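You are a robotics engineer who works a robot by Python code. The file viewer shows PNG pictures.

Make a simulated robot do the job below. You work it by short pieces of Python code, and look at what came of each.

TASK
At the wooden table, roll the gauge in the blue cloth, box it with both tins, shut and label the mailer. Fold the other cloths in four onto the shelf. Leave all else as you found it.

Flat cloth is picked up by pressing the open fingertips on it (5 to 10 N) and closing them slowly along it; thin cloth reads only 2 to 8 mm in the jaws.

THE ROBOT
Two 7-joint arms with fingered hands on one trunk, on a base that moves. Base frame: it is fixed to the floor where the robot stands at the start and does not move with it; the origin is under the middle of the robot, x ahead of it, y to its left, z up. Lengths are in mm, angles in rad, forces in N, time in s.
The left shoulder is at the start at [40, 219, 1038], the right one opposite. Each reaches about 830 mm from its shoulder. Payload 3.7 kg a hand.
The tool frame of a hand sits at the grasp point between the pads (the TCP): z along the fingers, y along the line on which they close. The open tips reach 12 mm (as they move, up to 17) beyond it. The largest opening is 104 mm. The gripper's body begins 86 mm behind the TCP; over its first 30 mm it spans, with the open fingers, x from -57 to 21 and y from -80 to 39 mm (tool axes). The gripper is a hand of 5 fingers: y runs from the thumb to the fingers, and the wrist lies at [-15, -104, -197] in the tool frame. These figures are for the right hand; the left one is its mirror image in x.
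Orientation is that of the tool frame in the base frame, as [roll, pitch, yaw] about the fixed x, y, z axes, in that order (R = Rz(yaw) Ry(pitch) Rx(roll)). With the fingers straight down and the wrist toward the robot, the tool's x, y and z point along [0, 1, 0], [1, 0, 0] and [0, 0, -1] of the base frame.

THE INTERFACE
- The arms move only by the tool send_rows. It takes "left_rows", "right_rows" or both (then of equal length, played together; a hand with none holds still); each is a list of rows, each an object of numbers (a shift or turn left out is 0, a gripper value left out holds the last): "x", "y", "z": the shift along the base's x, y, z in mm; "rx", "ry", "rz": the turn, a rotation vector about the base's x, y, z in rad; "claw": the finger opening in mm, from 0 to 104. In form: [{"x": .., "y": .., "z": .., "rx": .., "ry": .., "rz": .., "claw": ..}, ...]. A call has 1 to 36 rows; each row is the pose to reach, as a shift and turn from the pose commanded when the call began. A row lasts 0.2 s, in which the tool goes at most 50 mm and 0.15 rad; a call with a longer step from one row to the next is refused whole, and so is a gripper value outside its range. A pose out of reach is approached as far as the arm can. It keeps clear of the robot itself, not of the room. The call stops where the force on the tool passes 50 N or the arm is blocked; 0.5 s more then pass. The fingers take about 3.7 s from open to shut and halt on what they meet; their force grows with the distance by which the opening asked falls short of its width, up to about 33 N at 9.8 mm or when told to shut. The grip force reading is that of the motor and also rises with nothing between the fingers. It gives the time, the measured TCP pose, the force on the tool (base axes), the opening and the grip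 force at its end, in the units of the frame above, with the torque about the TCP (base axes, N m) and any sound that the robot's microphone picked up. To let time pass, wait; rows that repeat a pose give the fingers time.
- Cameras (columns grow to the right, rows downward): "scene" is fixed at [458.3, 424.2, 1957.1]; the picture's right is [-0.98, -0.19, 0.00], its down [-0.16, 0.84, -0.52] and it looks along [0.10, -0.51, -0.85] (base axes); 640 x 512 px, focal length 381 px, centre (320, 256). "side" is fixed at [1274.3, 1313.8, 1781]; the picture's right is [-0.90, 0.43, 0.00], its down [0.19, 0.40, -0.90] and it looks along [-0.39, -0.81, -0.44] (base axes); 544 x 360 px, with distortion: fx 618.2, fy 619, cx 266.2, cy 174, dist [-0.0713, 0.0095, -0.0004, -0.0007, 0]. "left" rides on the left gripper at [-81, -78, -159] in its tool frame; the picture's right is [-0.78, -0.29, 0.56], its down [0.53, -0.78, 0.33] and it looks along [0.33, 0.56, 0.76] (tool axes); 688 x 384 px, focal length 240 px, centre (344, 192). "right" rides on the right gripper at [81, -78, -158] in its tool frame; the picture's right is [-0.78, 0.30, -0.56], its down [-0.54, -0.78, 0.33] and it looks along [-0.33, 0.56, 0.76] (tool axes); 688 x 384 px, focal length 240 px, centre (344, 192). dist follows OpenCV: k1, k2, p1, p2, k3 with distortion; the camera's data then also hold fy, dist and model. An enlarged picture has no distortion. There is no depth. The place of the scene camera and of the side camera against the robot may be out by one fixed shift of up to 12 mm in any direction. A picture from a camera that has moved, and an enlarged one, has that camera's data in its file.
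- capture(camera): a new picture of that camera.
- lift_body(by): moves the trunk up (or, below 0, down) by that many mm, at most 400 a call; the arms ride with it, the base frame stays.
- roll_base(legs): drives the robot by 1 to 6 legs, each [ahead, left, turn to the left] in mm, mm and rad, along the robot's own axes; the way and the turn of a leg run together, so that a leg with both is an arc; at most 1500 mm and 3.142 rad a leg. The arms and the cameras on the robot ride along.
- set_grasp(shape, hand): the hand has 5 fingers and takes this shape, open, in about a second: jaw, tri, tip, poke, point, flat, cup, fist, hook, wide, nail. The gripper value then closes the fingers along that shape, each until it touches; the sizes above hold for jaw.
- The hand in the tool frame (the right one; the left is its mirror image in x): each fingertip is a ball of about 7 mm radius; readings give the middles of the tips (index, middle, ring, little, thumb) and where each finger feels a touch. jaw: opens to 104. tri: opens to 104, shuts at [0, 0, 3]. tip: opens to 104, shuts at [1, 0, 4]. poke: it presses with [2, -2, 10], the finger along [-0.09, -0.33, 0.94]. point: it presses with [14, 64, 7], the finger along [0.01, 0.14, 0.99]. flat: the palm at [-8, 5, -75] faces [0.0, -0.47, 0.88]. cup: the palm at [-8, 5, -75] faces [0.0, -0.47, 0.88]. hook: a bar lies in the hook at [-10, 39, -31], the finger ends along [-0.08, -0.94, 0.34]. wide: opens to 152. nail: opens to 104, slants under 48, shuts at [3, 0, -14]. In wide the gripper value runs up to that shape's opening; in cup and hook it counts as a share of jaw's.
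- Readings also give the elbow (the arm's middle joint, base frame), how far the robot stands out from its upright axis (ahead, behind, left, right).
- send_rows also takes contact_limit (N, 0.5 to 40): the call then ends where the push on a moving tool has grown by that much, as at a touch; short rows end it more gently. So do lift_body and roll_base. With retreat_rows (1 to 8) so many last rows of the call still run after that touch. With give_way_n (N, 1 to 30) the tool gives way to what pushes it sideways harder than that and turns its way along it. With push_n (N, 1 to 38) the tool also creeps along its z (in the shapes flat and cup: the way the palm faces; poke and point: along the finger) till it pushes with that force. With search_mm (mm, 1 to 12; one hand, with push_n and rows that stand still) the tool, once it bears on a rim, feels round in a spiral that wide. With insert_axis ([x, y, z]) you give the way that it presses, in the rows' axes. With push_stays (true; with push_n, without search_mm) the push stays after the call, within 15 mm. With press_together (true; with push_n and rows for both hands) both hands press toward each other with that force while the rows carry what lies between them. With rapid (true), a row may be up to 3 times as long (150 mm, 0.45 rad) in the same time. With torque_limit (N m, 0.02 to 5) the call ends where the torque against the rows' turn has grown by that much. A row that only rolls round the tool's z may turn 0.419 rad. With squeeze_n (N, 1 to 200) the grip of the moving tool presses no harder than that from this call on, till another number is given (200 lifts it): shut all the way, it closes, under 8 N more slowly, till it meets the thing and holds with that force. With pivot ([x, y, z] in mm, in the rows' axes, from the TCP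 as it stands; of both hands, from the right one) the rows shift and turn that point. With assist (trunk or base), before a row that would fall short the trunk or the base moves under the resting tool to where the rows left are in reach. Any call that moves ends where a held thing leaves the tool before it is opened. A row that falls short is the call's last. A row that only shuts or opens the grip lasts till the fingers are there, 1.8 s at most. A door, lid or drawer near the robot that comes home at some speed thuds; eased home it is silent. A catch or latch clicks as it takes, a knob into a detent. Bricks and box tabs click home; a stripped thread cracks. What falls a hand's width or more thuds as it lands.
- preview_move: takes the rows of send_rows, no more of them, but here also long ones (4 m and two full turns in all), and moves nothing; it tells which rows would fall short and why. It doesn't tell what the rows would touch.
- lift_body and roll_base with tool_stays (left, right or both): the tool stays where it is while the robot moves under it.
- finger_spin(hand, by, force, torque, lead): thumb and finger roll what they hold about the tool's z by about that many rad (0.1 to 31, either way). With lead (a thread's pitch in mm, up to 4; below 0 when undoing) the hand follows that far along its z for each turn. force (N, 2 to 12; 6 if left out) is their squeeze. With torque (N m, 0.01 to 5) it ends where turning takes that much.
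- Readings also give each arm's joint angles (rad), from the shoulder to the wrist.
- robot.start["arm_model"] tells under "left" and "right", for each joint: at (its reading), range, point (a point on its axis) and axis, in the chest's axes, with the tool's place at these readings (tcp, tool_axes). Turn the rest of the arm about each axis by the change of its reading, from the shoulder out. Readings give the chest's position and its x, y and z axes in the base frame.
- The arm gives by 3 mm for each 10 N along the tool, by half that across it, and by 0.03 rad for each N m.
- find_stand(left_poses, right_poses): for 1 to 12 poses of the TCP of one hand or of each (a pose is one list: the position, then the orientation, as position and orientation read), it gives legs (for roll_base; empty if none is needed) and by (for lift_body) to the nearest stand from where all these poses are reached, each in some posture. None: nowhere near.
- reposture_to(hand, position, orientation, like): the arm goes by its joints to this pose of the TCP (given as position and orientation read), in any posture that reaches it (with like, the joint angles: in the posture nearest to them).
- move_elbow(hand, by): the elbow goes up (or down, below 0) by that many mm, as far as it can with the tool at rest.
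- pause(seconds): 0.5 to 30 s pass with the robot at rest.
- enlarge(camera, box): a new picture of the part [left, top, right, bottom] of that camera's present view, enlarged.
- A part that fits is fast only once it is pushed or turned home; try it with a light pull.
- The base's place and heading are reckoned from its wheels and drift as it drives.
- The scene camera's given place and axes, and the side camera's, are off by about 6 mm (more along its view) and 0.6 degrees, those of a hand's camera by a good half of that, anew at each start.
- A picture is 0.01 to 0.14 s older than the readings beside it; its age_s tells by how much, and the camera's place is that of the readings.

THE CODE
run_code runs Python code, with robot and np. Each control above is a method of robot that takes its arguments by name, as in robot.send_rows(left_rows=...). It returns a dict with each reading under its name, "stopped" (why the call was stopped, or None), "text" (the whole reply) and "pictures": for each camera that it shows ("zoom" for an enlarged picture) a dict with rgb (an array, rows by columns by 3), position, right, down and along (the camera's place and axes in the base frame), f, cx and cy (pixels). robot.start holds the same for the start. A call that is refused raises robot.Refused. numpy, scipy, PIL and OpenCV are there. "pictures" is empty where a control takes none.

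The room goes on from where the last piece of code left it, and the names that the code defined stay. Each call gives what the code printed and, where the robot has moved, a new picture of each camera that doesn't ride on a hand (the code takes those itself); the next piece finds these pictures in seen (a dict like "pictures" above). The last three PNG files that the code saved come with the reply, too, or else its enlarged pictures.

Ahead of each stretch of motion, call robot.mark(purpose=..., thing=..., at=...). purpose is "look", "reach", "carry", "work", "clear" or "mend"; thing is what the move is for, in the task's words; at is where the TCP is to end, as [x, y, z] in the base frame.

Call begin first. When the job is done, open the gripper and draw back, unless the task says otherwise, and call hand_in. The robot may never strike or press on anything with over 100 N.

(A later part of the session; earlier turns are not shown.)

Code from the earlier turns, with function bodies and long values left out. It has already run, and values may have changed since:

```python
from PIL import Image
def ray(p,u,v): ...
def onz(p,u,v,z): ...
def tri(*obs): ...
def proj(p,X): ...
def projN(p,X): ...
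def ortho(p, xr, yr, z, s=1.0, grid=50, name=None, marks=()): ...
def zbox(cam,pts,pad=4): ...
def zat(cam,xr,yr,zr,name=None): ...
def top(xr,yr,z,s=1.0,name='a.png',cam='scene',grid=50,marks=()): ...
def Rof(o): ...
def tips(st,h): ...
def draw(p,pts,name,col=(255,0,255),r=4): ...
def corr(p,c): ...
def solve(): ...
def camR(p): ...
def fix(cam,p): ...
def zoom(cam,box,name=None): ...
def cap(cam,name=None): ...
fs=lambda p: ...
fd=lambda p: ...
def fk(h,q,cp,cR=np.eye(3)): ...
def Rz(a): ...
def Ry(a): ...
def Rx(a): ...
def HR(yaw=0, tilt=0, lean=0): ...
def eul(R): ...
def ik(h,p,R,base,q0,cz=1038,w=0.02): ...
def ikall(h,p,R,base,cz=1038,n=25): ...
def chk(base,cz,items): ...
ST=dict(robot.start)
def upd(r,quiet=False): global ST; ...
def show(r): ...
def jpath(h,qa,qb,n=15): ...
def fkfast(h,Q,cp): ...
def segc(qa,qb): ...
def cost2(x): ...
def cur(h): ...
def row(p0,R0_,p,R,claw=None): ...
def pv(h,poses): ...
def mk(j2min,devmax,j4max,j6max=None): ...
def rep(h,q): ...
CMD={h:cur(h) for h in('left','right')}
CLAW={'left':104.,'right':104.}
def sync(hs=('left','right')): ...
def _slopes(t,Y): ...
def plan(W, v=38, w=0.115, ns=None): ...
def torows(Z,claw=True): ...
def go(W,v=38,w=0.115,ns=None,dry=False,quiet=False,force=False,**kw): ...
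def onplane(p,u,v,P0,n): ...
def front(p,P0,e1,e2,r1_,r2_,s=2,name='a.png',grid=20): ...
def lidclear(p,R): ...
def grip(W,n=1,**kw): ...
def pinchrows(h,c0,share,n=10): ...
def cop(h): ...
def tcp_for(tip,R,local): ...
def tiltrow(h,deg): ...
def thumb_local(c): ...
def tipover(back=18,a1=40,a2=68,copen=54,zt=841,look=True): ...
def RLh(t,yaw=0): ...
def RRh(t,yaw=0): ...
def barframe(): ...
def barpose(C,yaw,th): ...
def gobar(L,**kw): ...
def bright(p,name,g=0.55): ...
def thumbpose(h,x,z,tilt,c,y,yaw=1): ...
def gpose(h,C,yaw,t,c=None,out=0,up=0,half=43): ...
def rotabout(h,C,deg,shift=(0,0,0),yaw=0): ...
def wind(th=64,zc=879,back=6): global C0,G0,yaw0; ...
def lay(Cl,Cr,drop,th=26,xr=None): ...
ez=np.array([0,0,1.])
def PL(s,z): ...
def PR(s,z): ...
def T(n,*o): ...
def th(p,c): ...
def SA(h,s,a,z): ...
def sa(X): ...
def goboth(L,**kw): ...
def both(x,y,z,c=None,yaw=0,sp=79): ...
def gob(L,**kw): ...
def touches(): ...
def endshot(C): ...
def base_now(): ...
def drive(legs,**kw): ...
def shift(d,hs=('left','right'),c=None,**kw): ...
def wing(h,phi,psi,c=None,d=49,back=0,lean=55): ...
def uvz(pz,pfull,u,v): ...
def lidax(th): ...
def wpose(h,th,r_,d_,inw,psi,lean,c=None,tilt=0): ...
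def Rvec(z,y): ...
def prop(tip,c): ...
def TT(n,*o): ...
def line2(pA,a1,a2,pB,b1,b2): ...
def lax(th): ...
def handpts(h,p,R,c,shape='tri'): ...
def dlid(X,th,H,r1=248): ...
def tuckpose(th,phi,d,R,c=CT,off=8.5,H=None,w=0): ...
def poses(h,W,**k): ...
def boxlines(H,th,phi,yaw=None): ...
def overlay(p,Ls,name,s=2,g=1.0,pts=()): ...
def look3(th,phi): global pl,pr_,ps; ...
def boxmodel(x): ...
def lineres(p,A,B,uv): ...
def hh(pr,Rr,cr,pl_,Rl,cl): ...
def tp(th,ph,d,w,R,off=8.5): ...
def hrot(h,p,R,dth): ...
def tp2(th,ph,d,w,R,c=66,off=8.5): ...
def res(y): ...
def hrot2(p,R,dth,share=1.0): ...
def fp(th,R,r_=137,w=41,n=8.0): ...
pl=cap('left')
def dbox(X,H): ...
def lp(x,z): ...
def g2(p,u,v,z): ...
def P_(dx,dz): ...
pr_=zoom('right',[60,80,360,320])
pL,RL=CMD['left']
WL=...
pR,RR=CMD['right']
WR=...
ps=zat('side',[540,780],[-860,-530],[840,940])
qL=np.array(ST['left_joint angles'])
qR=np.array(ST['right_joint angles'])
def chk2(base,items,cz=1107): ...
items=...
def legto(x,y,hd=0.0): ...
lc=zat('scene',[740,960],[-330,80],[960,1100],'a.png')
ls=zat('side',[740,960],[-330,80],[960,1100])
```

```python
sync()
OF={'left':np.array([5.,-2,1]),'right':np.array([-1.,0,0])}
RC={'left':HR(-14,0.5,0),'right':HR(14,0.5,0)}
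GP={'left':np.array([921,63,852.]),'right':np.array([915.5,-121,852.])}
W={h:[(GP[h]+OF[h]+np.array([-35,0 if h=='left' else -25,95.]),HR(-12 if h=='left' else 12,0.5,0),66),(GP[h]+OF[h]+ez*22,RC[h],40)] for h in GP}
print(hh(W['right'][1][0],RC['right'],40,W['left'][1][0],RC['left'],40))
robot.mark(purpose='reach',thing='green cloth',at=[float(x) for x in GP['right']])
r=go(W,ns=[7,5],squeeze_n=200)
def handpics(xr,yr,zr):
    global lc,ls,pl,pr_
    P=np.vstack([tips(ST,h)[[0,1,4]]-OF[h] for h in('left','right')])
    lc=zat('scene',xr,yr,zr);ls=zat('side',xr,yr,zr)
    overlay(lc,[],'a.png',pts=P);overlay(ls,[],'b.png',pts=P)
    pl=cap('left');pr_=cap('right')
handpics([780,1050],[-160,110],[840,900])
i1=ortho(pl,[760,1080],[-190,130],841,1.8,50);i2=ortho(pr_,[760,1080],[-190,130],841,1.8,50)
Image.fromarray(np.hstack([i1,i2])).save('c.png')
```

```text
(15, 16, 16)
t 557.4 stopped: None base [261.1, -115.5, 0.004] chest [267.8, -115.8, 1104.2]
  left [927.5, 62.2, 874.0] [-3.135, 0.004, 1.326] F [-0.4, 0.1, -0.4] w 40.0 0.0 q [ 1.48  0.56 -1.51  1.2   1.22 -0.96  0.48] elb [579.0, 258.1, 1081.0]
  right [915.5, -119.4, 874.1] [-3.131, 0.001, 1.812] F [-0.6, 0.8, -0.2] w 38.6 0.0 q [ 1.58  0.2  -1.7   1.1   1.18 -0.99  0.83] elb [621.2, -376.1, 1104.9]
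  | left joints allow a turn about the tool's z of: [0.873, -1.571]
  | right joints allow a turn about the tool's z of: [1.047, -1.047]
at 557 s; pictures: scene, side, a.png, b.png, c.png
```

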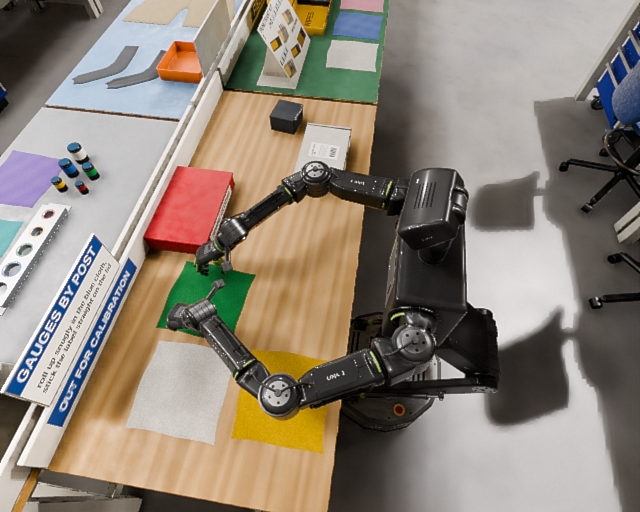

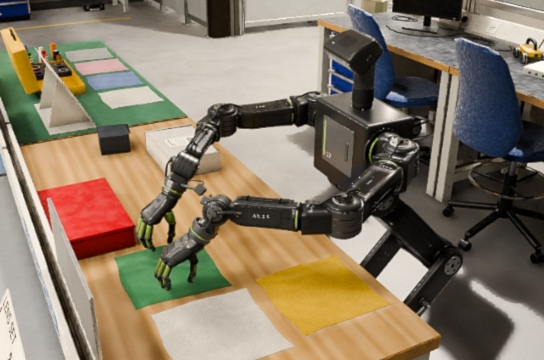

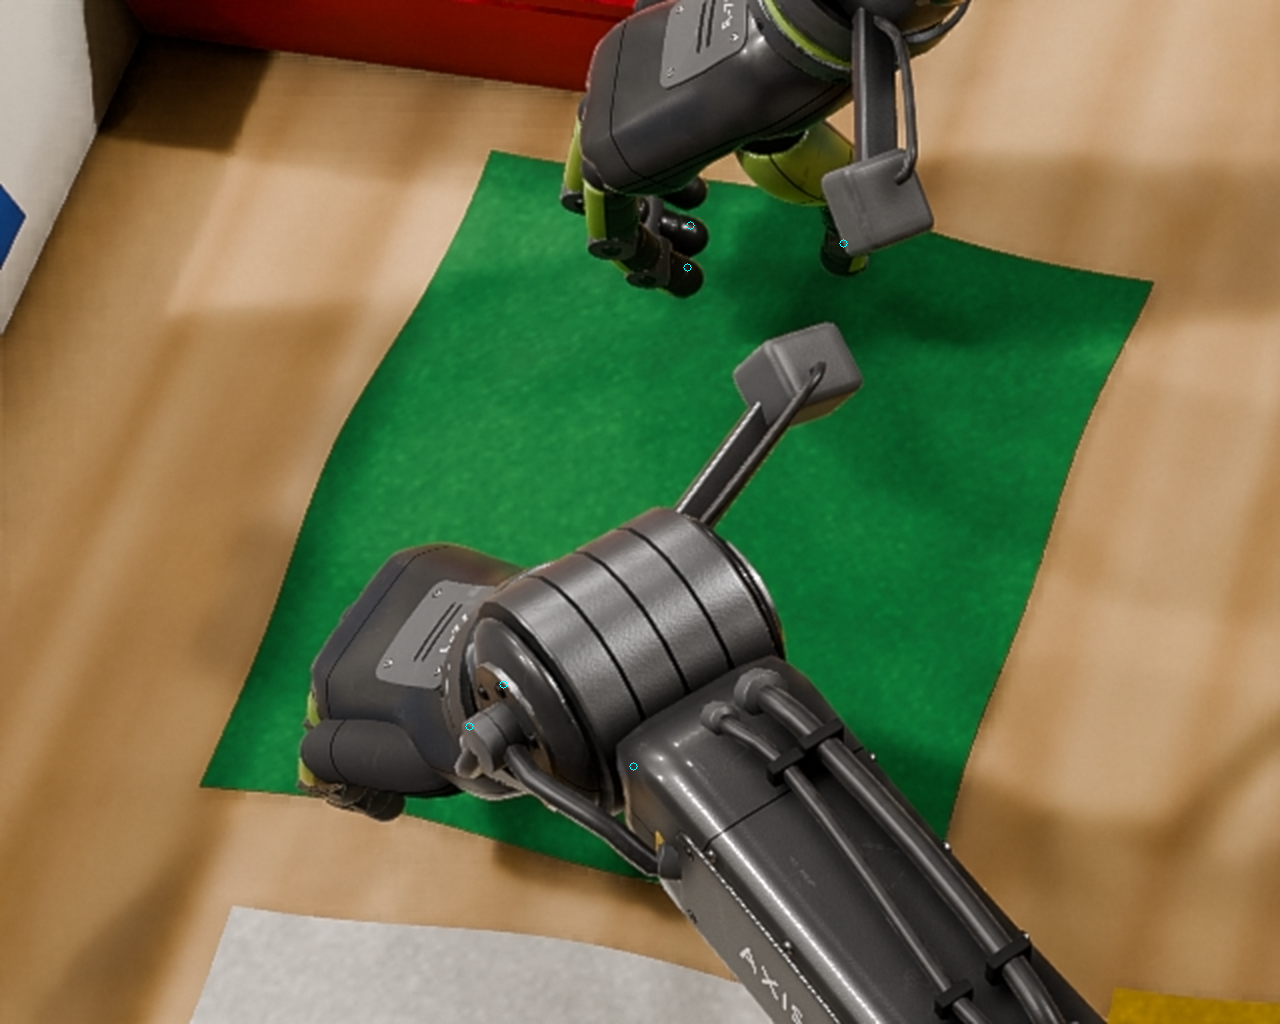

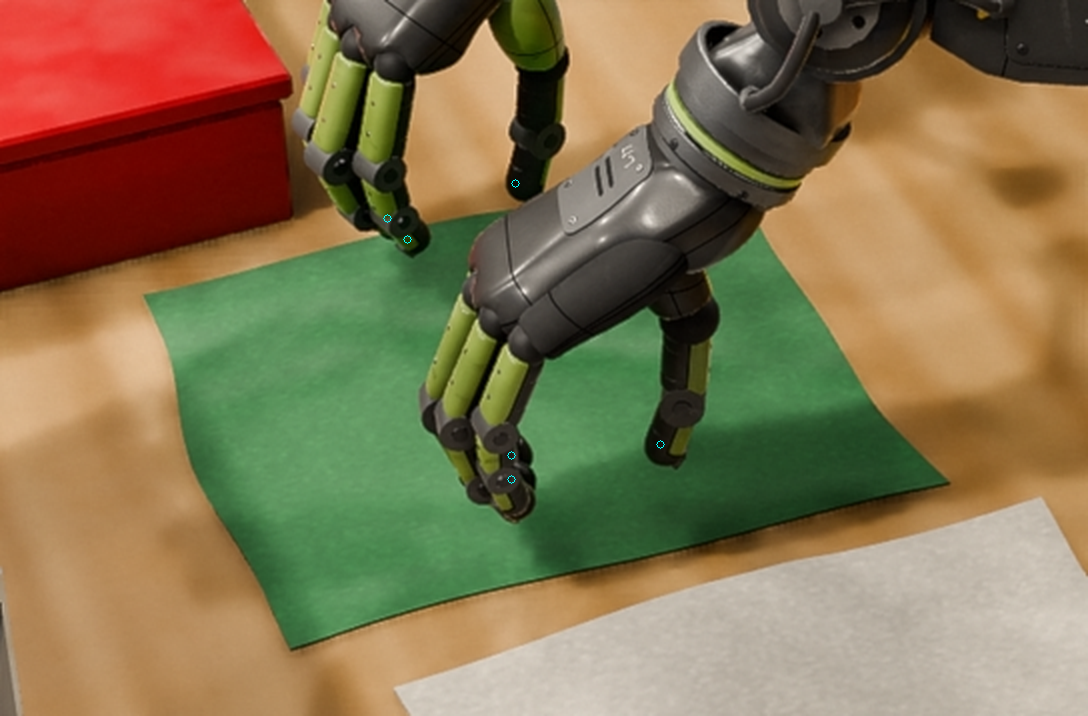

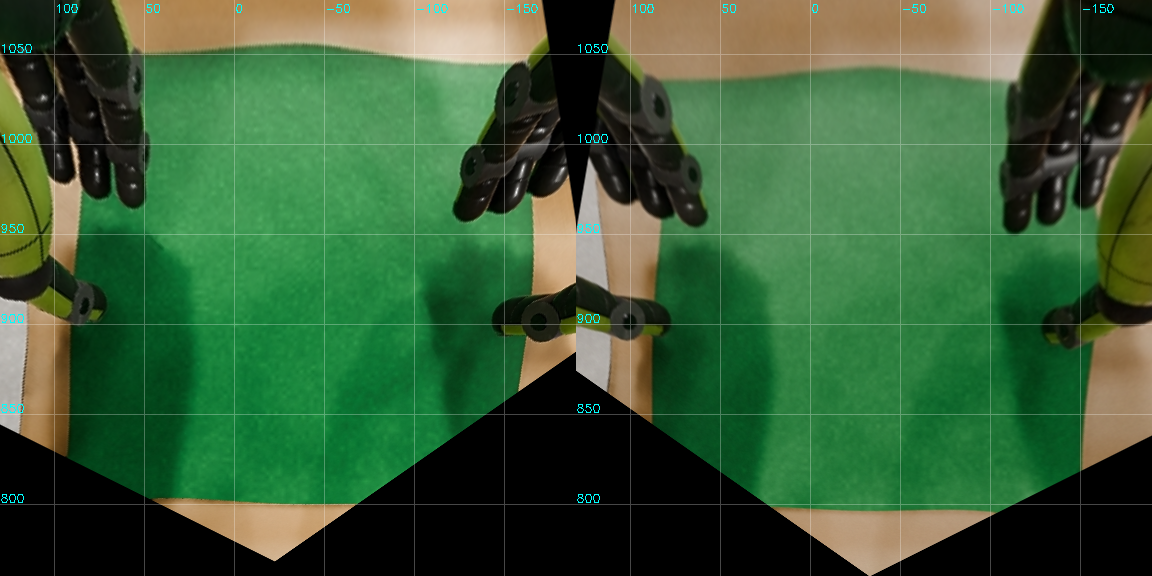

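```python
W={'left':[(CMD['left'][0]+np.array([-0.5,-4,-15.]),RC['left'],None)],'right':[(CMD['right'][0]+np.array([0,-3,-17.]),RC['right'],None)]}
r=go(W,ns=[2],quiet=True)
r=go({h:[(CMD[h][0],RC[h],None)] for h in W},ns=[6],push_n=7)
for h in W: print(h,cop(h),tips(ST,h).round(1)[:,2])
```

```text
t 559.6 stopped: None base [261.1, -115.5, 0.004] chest [265.5, -116.2, 1104.3]
  left [926.9, 58.2, 851.9] [-3.142, 0.006, 1.326] F [-0.6, 0.6, 7.6] w 40.3 0.0 q [ 1.44  0.55 -1.52  1.18  1.19 -0.92  0.49] elb [579.9, 254.0, 1069.0]
  right [915.5, -122.4, 849.0] [-3.138, 0.0, 1.813] F [-1.0, 0.5, 7.3] w 39.5 0.1 q [ 1.53  0.2  -1.7   1.09  1.13 -0.94  0.84] elb [621.0, -376.0, 1088.9]
  | left_mean force: [-0.29, 0.21, 2.65]
  | right_mean force: [-0.42, 0.65, 2.56]
  | left joints allow a turn about the tool's z of: [0.873, -1.571]
  | right joints allow a turn about the tool's z of: [1.047, -1.047]
left ('F', array([-0.6,  0.6,  7.6]), 'cop along close 7 side -2') [847.1 848.6 851.9 863.5 848.4]
right ('F', array([-1. ,  0.5,  7.3]), 'cop along close 13 side -15') [844.7 846.7 848.9 860.7 846.1]
at 560 s; pictures: scene, side
```

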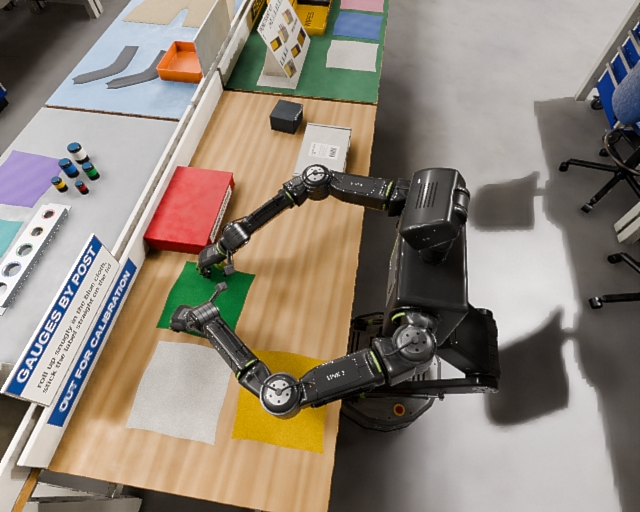

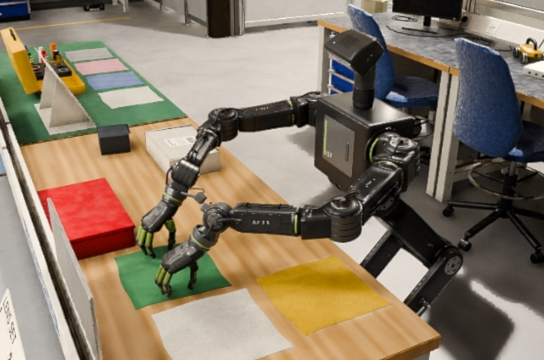

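```python
robot.mark(purpose='work',thing='green cloth',at=[float(x) for x in CMD['right'][0]])
def pinch(hs,c0=39,n=10,push=7):
    sync(hs)
    r=upd(robot.send_rows(**{h+'_rows':pinchrows(h,c0,0.0,n) for h in hs},push_n=push));sync(hs)
    for h in hs: CLAW[h]=0
    return r
r=pinch(['left','right'])
handpics([780,1050],[-160,110],[840,900]);overlay(lc,[],'a.png');overlay(ls,[],'b.png')
Image.fromarray(np.vstack([pl['rgb'],pr_['rgb']])).save('c.png')
```

```text
t 562.9 stopped: stopped in row 9 (left hand): the held thing left the tool; the commanded pose is now the measured one base [261.1, -115.5, 0.004] chest [267.2, -116.0, 1104.2]
  left [928.0, 56.3, 851.0] [3.138, 0.009, 1.325] F [0.3, -0.3, 1.6] w 4.8 21.3 q [ 1.44  0.55 -1.51  1.19  1.18 -0.92  0.49] elb [579.8, 253.9, 1068.0]
  right [915.6, -121.2, 848.0] [-3.138, -0.002, 1.815] F [-0.7, 0.7, 2.7] w 5.9 20.9 q [ 1.53  0.2  -1.7   1.09  1.13 -0.95  0.84] elb [619.9, -376.9, 1088.9]
  | left_mean force: [-0.14, -1.15, 6.38]
  | right_mean force: [0.38, 2.01, 6.47]
  | left joints allow a turn about the tool's z of: [0.873, -1.571]
  | right joints allow a turn about the tool's z of: [1.047, -1.047]
  | stopped in row 9 (left hand): the held thing left the tool; the commanded pose is now the measured one
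at 563 s; pictures: scene, side, a.png, b.png, c.png
```

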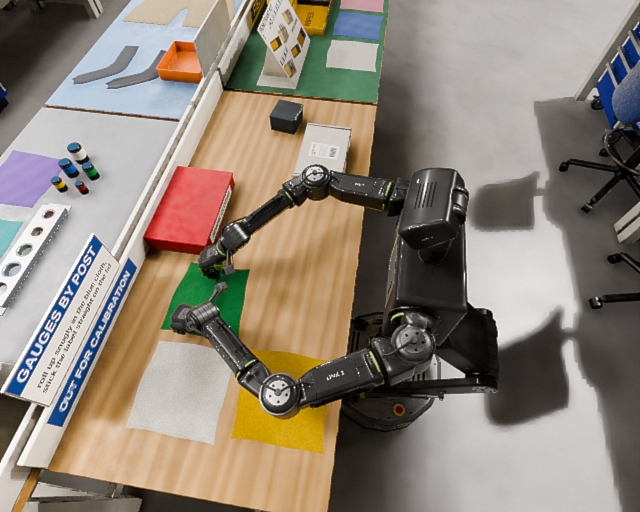

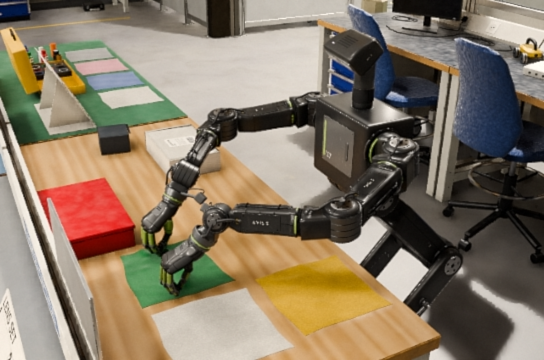

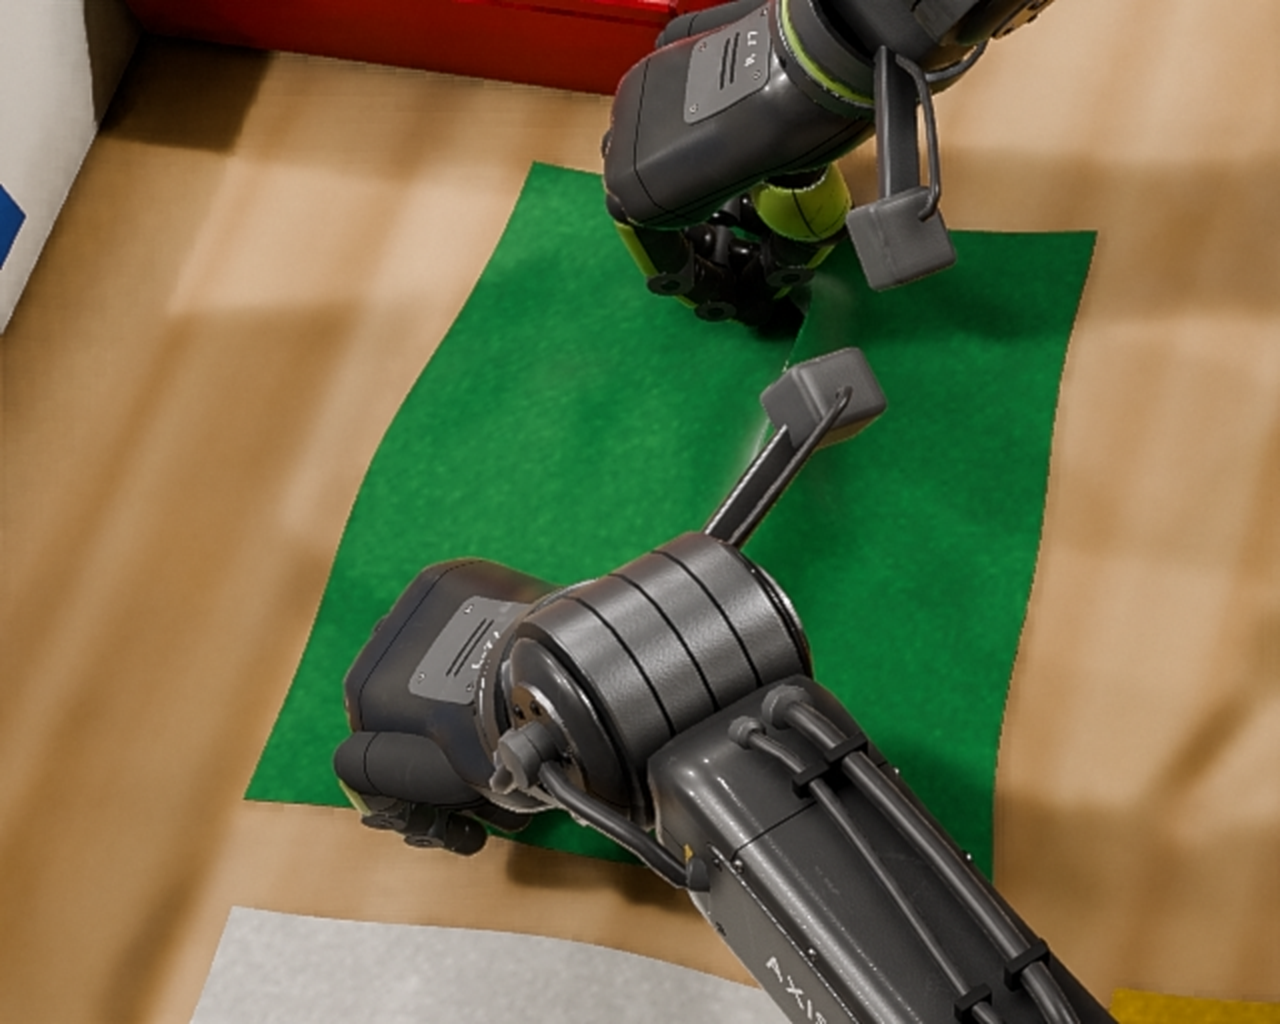

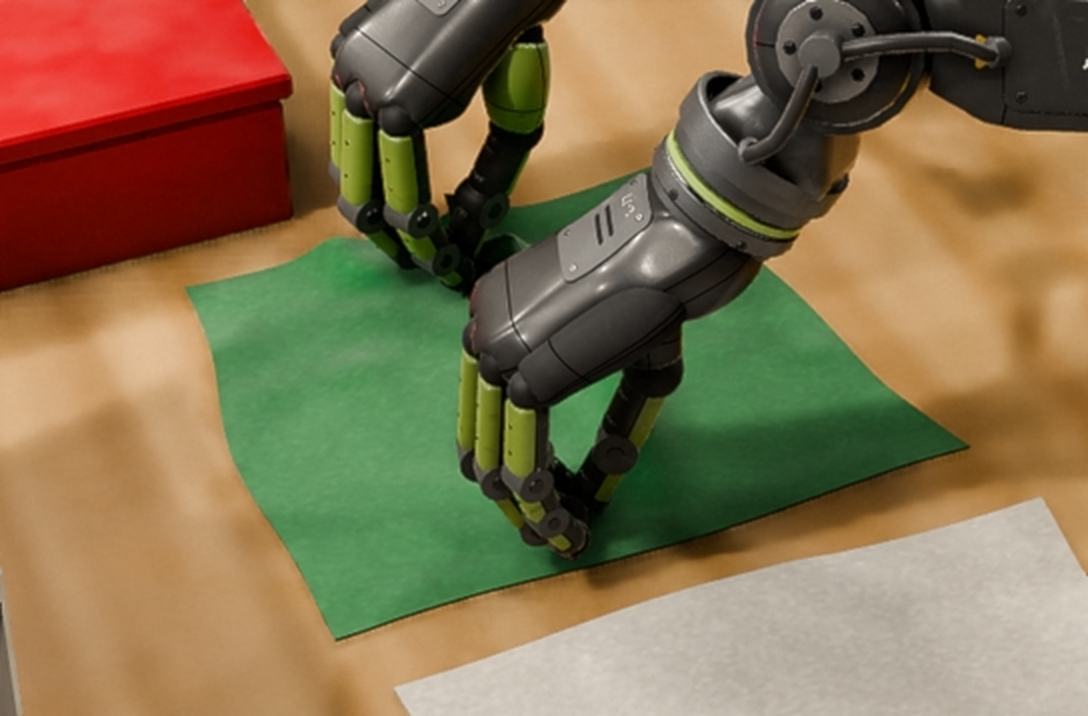

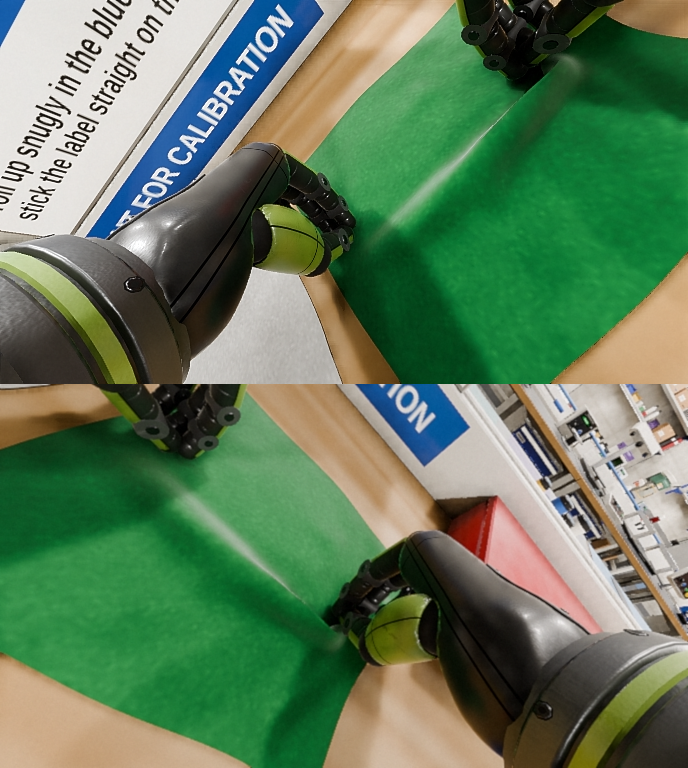

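```python
z1=zoom('left',[450,0,620,130]);q=bright(z1,'a.png',0.55);overlay(q,[],'a.png')
z2=zoom('right',[100,0,270,130]);q=bright(z2,'b.png',0.55);overlay(q,[],'b.png')
pg=top([740,1080],[-200,140],841,2.5,'c.png',grid=50)
print(ST['text'])
```

```text
time_s: 562.9
left_position: [928.0, 56.3, 851.0]
left_orientation: [3.138, 0.009, 1.325]
left_contact_force: [0.3, -0.3, 1.6]
left_mean force: [-0.14, -1.15, 6.38]
left_ft_torque: [-0.03, -0.08, 0.01]
left_gripper_width: 4.8
left_gripper_force: 21.3
left_shape: jaw
left_fingertips: [[-6.6, 8.2, 2.1], [10.9, 7.1, 3.0], [27.2, 6.5, 0.6], [43.0, 9.9, -12.2], [0.0, -2.5, 0.6]]
left_joint angles: [1.435, 0.552, -1.511, 1.192, 1.185, -0.92, 0.49]
left_elbow: [579.8, 253.9, 1068.0]
right_position: [915.6, -121.2, 848.0]
right_orientation: [-3.138, -0.002, 1.815]
right_contact_force: [-0.7, 0.7, 2.7]
right_mean force: [0.38, 2.01, 6.47]
right_ft_torque: [-0.12, -0.13, -0.08]
right_gripper_width: 5.9
right_gripper_force: 20.9
right_shape: jaw
right_fingertips: [[7.2, 7.2, 3.0], [-10.8, 6.7, 1.6], [-26.9, 5.4, 1.8], [-41.8, 8.2, -12.2], [-0.1, 4.1, -3.4]]
right_joint angles: [1.529, 0.199, -1.7, 1.094, 1.127, -0.946, 0.843]
right_elbow: [619.9, -376.9, 1088.9]
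left joints allow a turn about the tool's z of: [0.873, -1.571]
right joints allow a turn about the tool's z of: [1.047, -1.047]
trunk travel left (down, up): [-342.0, 129.0]
robot x, y, heading: [261.1, -115.5, 0.004]
stands out: [720.0, 380.0, 440.0, 340.0]
chest position: [267.2, -116.0, 1104.2]
chest axes: [[1.0, 0.007, -0.0027], [-0.007, 1.0, -0.0006], [0.0027, 0.0007, 1.0]]
stopped in row 9 (left hand): the held thing left the tool; the commanded pose is now the measured one
at 563 s; pictures: a.png, b.png, c.png
```

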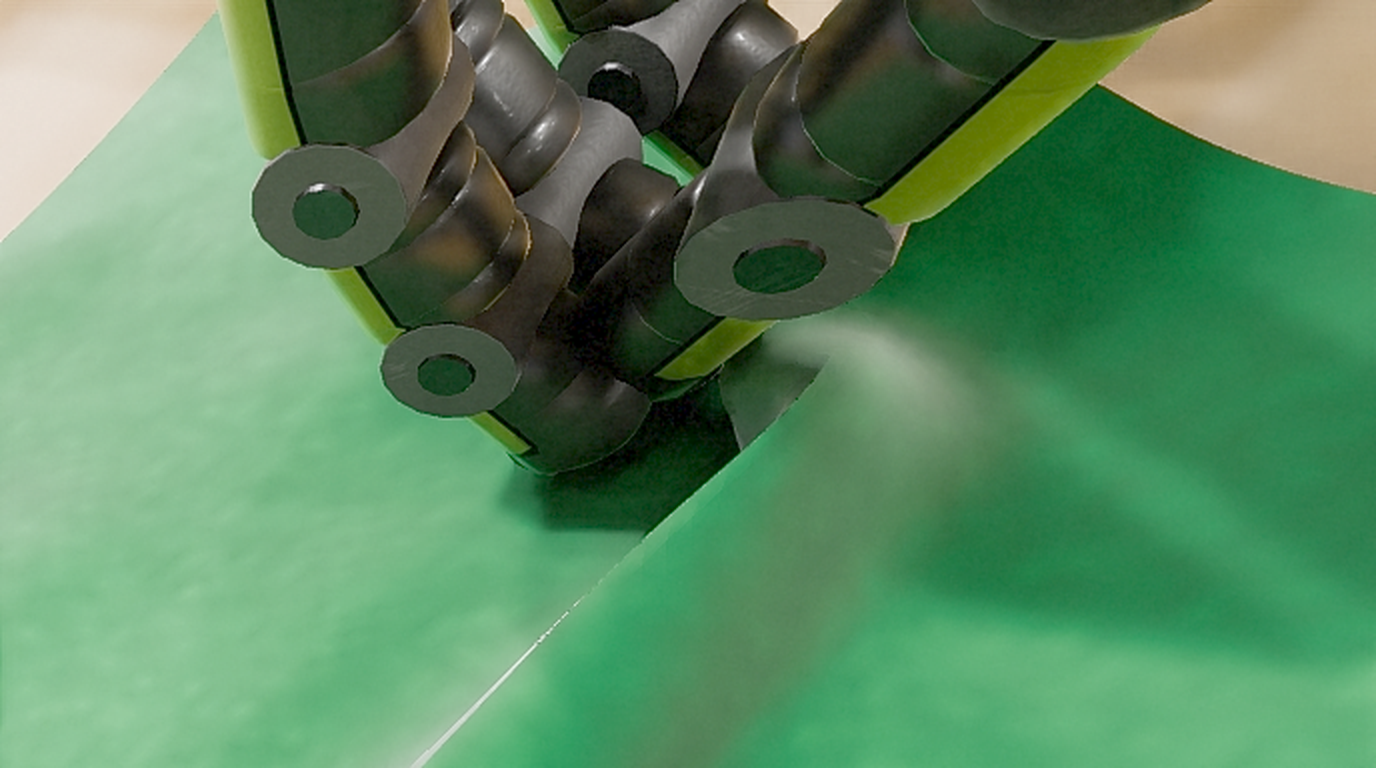

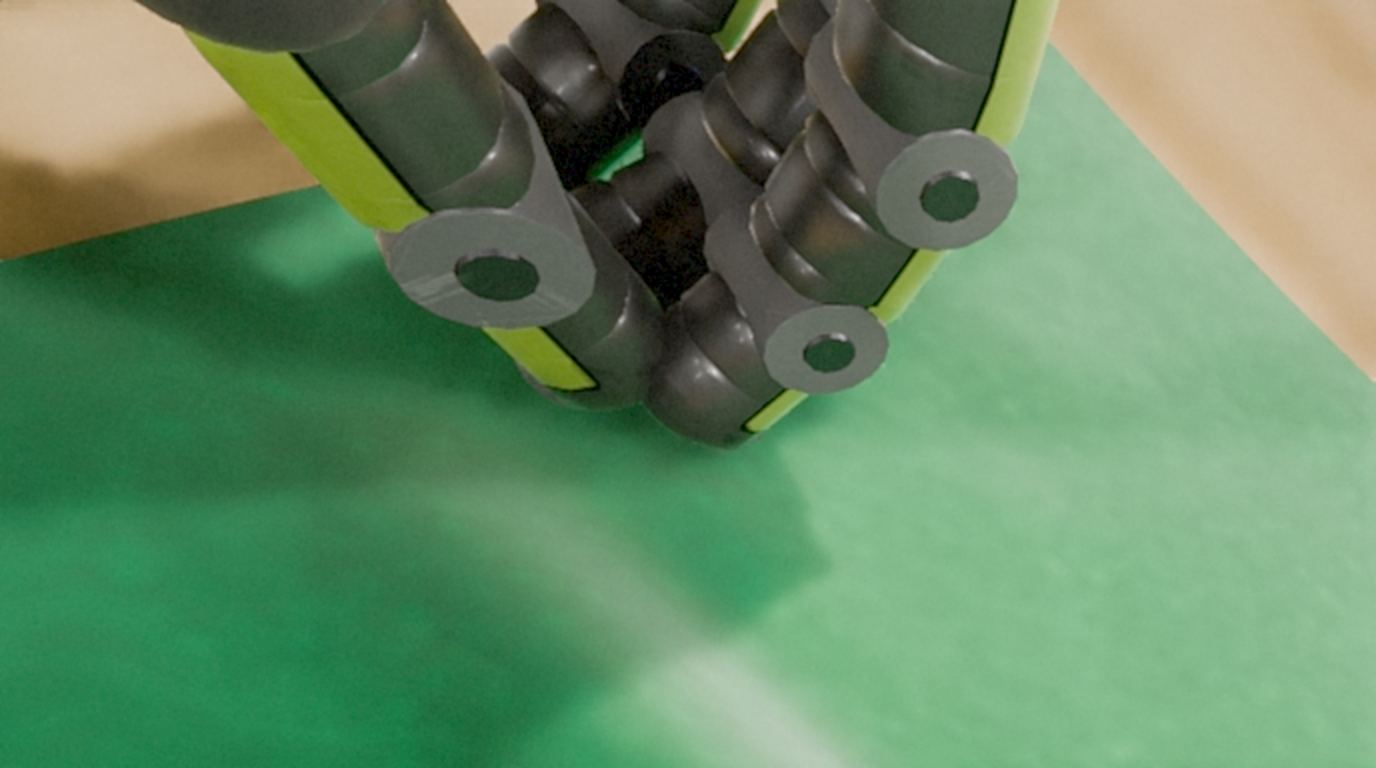

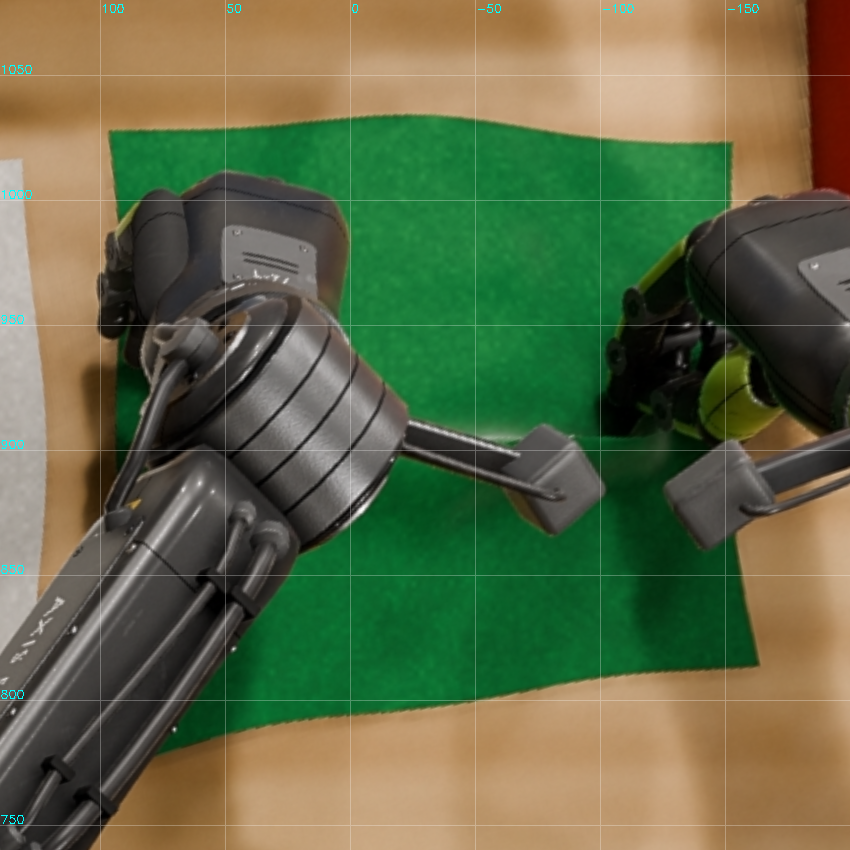

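```python
sync();CLAW['left']=CLAW['right']=5
RC={'left':HR(-14,-1.3,0),'right':HR(14,-1.3,0)}
robot.mark(purpose='mend',thing='green cloth',at=[917,-121,866])
W={'left':[(CMD['left'][0]+ez*9,RC['left'],14),(np.array([909,60,868.]),RC['left'],80)],
   'right':[(CMD['right'][0]+ez*12,RC['right'],14),(np.array([917,-123,868.]),RC['right'],80)]}
r=go(W,ns=[2,11])
OF={'left':np.array([5.,-6,1]),'right':np.array([-1.,-4,-2])}
handpics([780,1050],[-160,110],[840,900])
pg=top([740,1080],[-200,140],841,2.5,'c.png',grid=50)
print(ST['left_fingertips'],ST['right_fingertips'])
```

```text
t 566.0 stopped: None base [261.1, -115.5, 0.004] chest [267.8, -115.9, 1104.3]
  left [908.5, 60.5, 866.8] [3.121, 0.002, 1.325] F [-0.1, -0.1, -0.3] w 79.2 0.0 q [ 1.45  0.63 -1.5   1.34  1.13 -0.96  0.57] elb [568.0, 274.8, 1073.8]
  right [917.5, -122.9, 866.4] [3.117, 0.0, 1.814] F [-0.5, 0.6, -0.2] w 80.6 0.1 q [ 1.55  0.22 -1.69  1.14  1.11 -0.96  0.86] elb [619.9, -384.0, 1096.9]
  | left joints allow a turn about the tool's z of: [1.222, -1.745]
  | right joints allow a turn about the tool's z of: [1.222, -1.047]
[[-5.7, 47.2, 3.9], [10.7, 46.9, 4.6], [27.4, 47.0, 0.1], [42.9, 45.0, -13.2], [-0.4, -47.7, 2.9]] [[5.9, 47.5, 3.5], [-11.2, 47.8, 3.2], [-28.5, 48.4, 0.7], [-43.6, 47.6, -14.8], [-1.6, -47.3, 2.8]]
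at 566 s; pictures: scene, side, a.png, b.png, c.png
```

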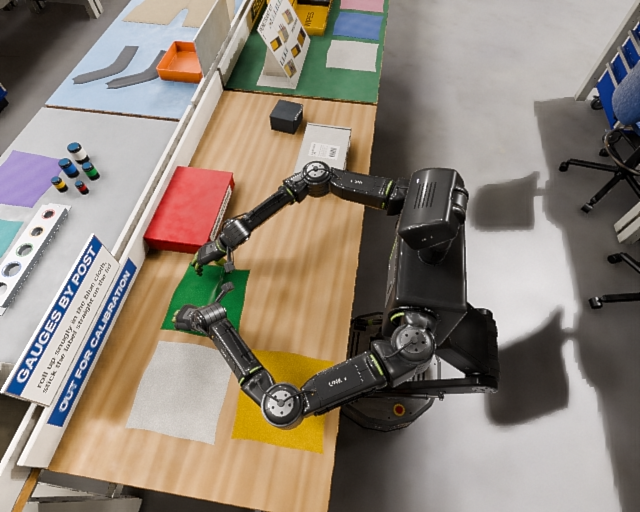

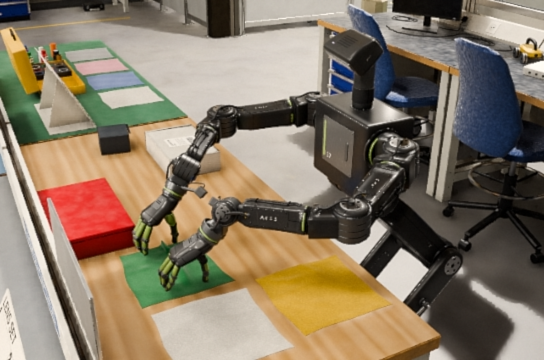

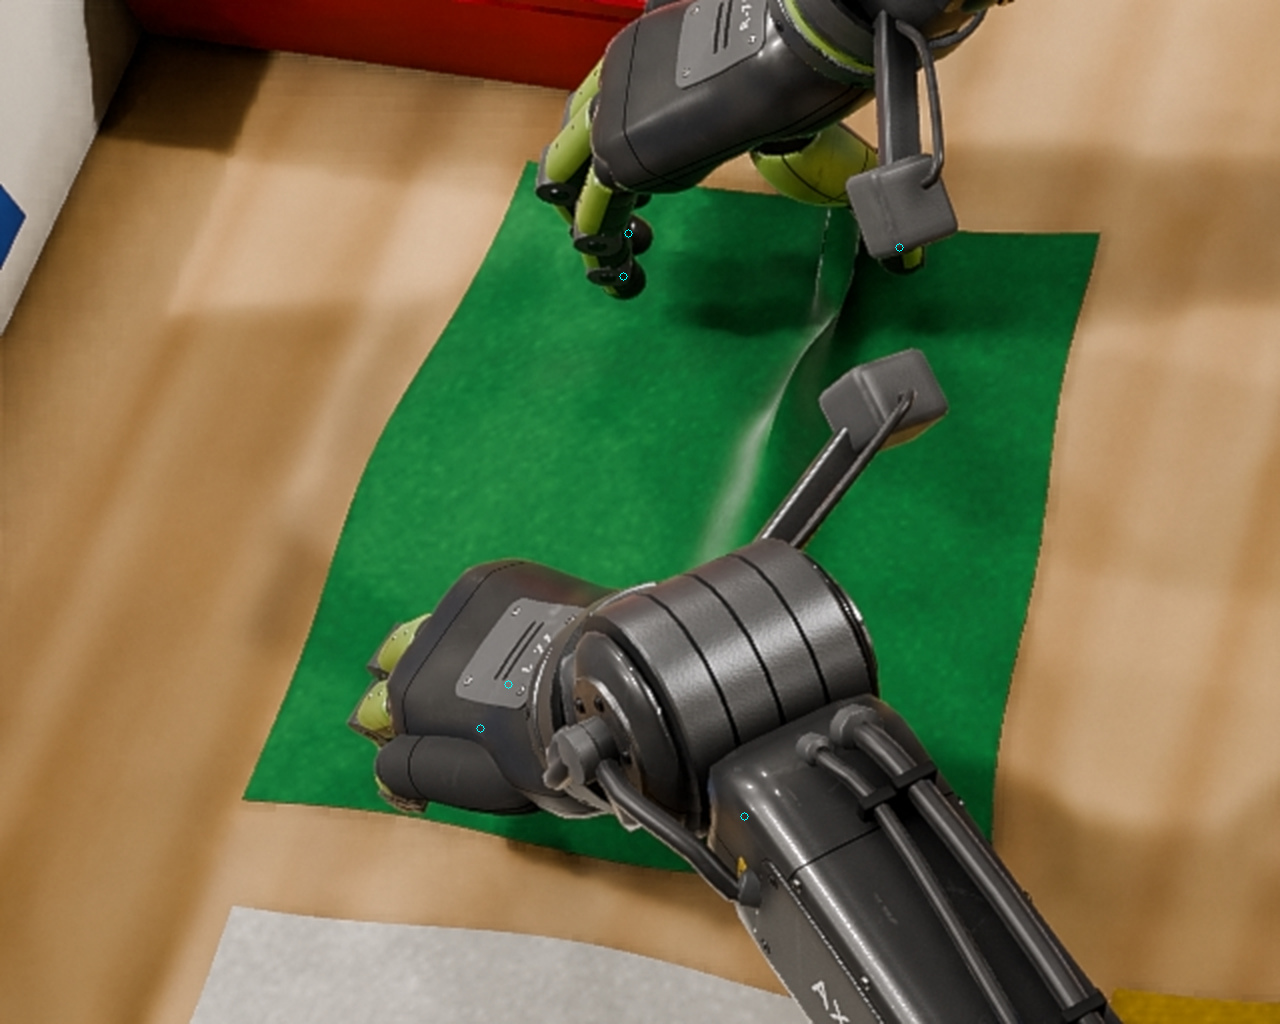

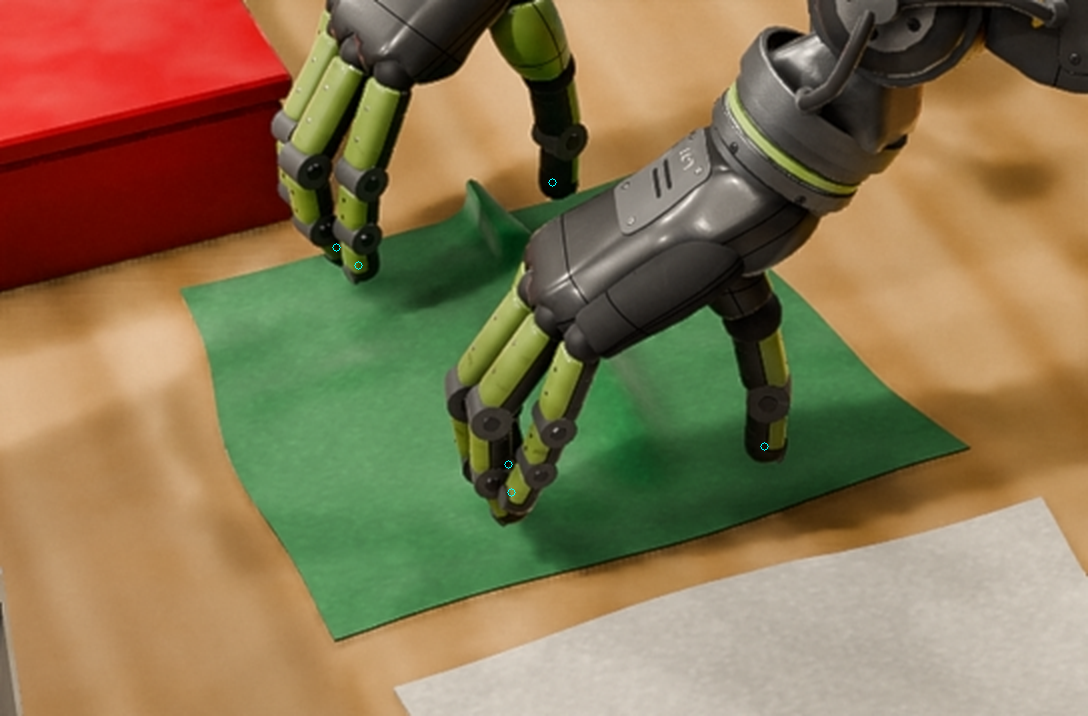

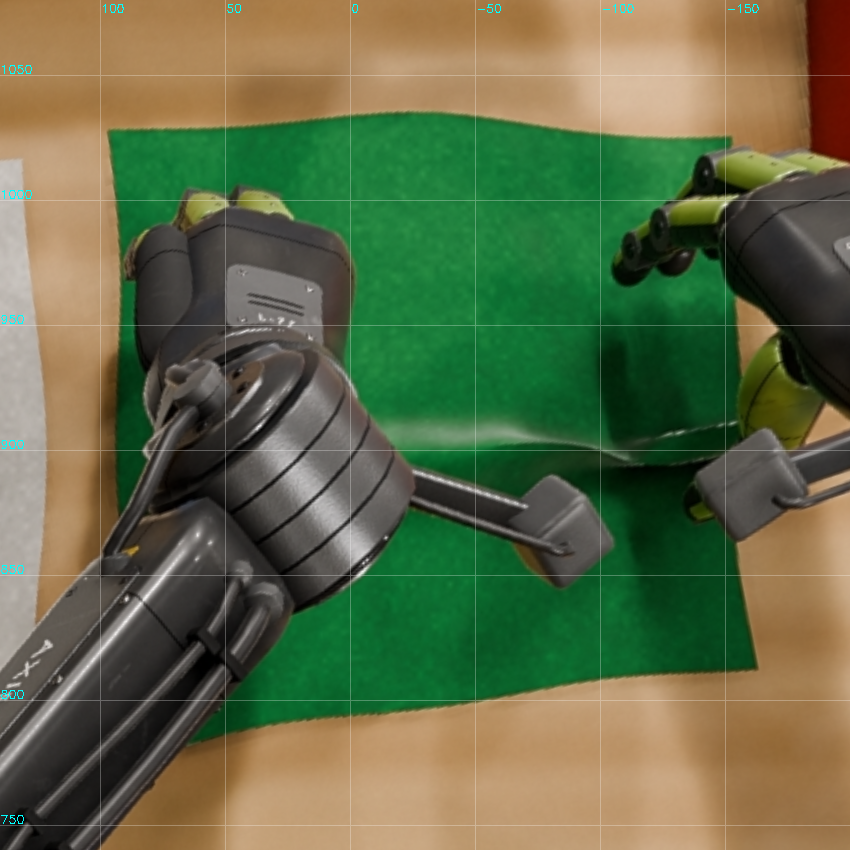

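```python
W={'left':[(CMD['left'][0]+np.array([1,0,-9.]),RC['left'],None)],'right':[(CMD['right'][0]+np.array([0,0,-12.]),RC['right'],None)]}
r=go(W,ns=[1],quiet=True)
r=go({h:[(CMD[h][0],RC[h],None)] for h in W},ns=[6],push_n=9)
for h in W: print(h,cop(h),tips(ST,h).round(1)[:,2],ST[h+'_fingertips'],ST[h+'_ft_torque'])
```

```text
t 568.4 stopped: None base [261.1, -115.5, 0.004] chest [265.5, -116.4, 1104.2]
  left [910.2, 59.5, 851.6] [3.128, 0.0, 1.323] F [0.9, -0.1, 9.0] w 81.2 5.1 q [ 1.42  0.61 -1.5   1.3   1.13 -0.93  0.56] elb [570.0, 270.0, 1065.9]
  right [917.6, -122.9, 848.7] [3.121, -0.002, 1.814] F [0.5, 1.0, 10.2] w 79.8 0.0 q [ 1.52  0.21 -1.69  1.1   1.09 -0.93  0.86] elb [620.2, -379.9, 1084.9]
  | left_mean force: [0.61, -0.21, 5.89]
  | right_mean force: [-0.16, 0.94, 5.63]
  | left joints allow a turn about the tool's z of: [1.047, -1.745]
  | right joints allow a turn about the tool's z of: [1.047, -1.047]
left ('F', array([ 0.9, -0.1,  9. ]), 'cop along close -48 side 5') [848.3 847.6 852.1 865.4 848. ] [[-5.7, 47.2, 3.9], [10.7, 46.9, 4.6], [27.4, 47.0, 0.1], [42.9, 45.0, -13.2], [1.4, -47.5, 3.0]] [0.15, 0.4, -0.01]
right ('F', array([ 0.5,  1. , 10.2]), 'cop along close -42 side -15') [846.2 846.5 848.9 864.4 844.3] [[5.9, 47.5, 3.5], [-11.2, 47.8, 3.2], [-28.5, 48.4, 0.7], [-43.6, 47.6, -14.8], [-0.3, -48.8, 3.4]] [-0.24, 0.37, -0.07]
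at 568 s; pictures: scene, side
```

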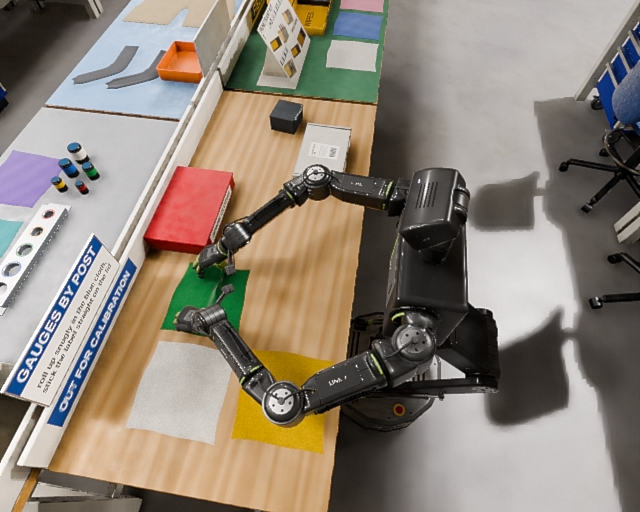

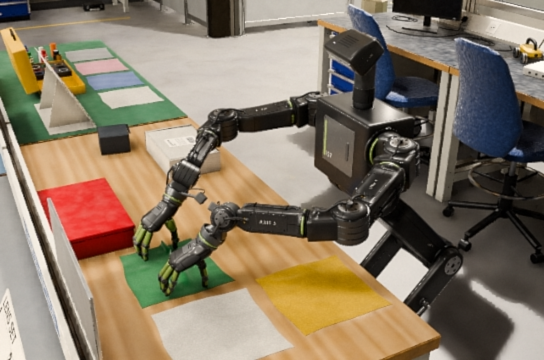

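```python
RC={'left':HR(-14,0.1,0),'right':HR(14,0.1,0)}
r=go({h:[(CMD[h][0],RC[h],None)] for h in W},ns=[3],push_n=9)
for h in W: print(h,cop(h),tips(ST,h).round(1)[:,2],ST[h+'_fingertips'],ST[h+'_ft_torque'])
```

```text
t 569.5 stopped: None base [261.1, -115.5, 0.004] chest [265.1, -116.5, 1104.2]
  left [910.4, 59.6, 851.2] [3.135, 0.0, 1.33] F [-0.5, 0.2, 7.8] w 71.7 0.5 q [ 1.42  0.6  -1.5   1.3   1.13 -0.94  0.56] elb [571.0, 267.9, 1066.0]
  right [917.7, -122.1, 849.1] [3.135, 0.005, 1.815] F [-1.0, 0.6, 11.1] w 80.6 7.6 q [ 1.52  0.2  -1.69  1.08  1.11 -0.95  0.83] elb [620.0, -376.1, 1086.0]
  | left joints allow a turn about the tool's z of: [1.047, -1.745]
  | right joints allow a turn about the tool's z of: [1.047, -1.047]
left ('F', array([-0.5,  0.2,  7.8]), 'cop along close -18 side 5') [848.5 848.2 851.3 863.7 848. ] [[-6.1, 42.0, 3.0], [10.3, 43.3, 3.3], [28.3, 37.1, 0.1], [42.9, 38.4, -12.2], [0.1, -46.8, 2.9]] [0.07, 0.13, -0.03]
right ('F', array([-1. ,  0.6, 11.1]), 'cop along close -11 side -16') [843.6 845.9 848.1 863.3 844.8] [[5.7, 45.3, 5.8], [-11.2, 45.8, 3.6], [-27.5, 43.2, 1.4], [-43.0, 43.1, -13.7], [-1.6, -44.2, 4.0]] [-0.2, 0.08, -0.07]
at 569 s; pictures: scene, side
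```

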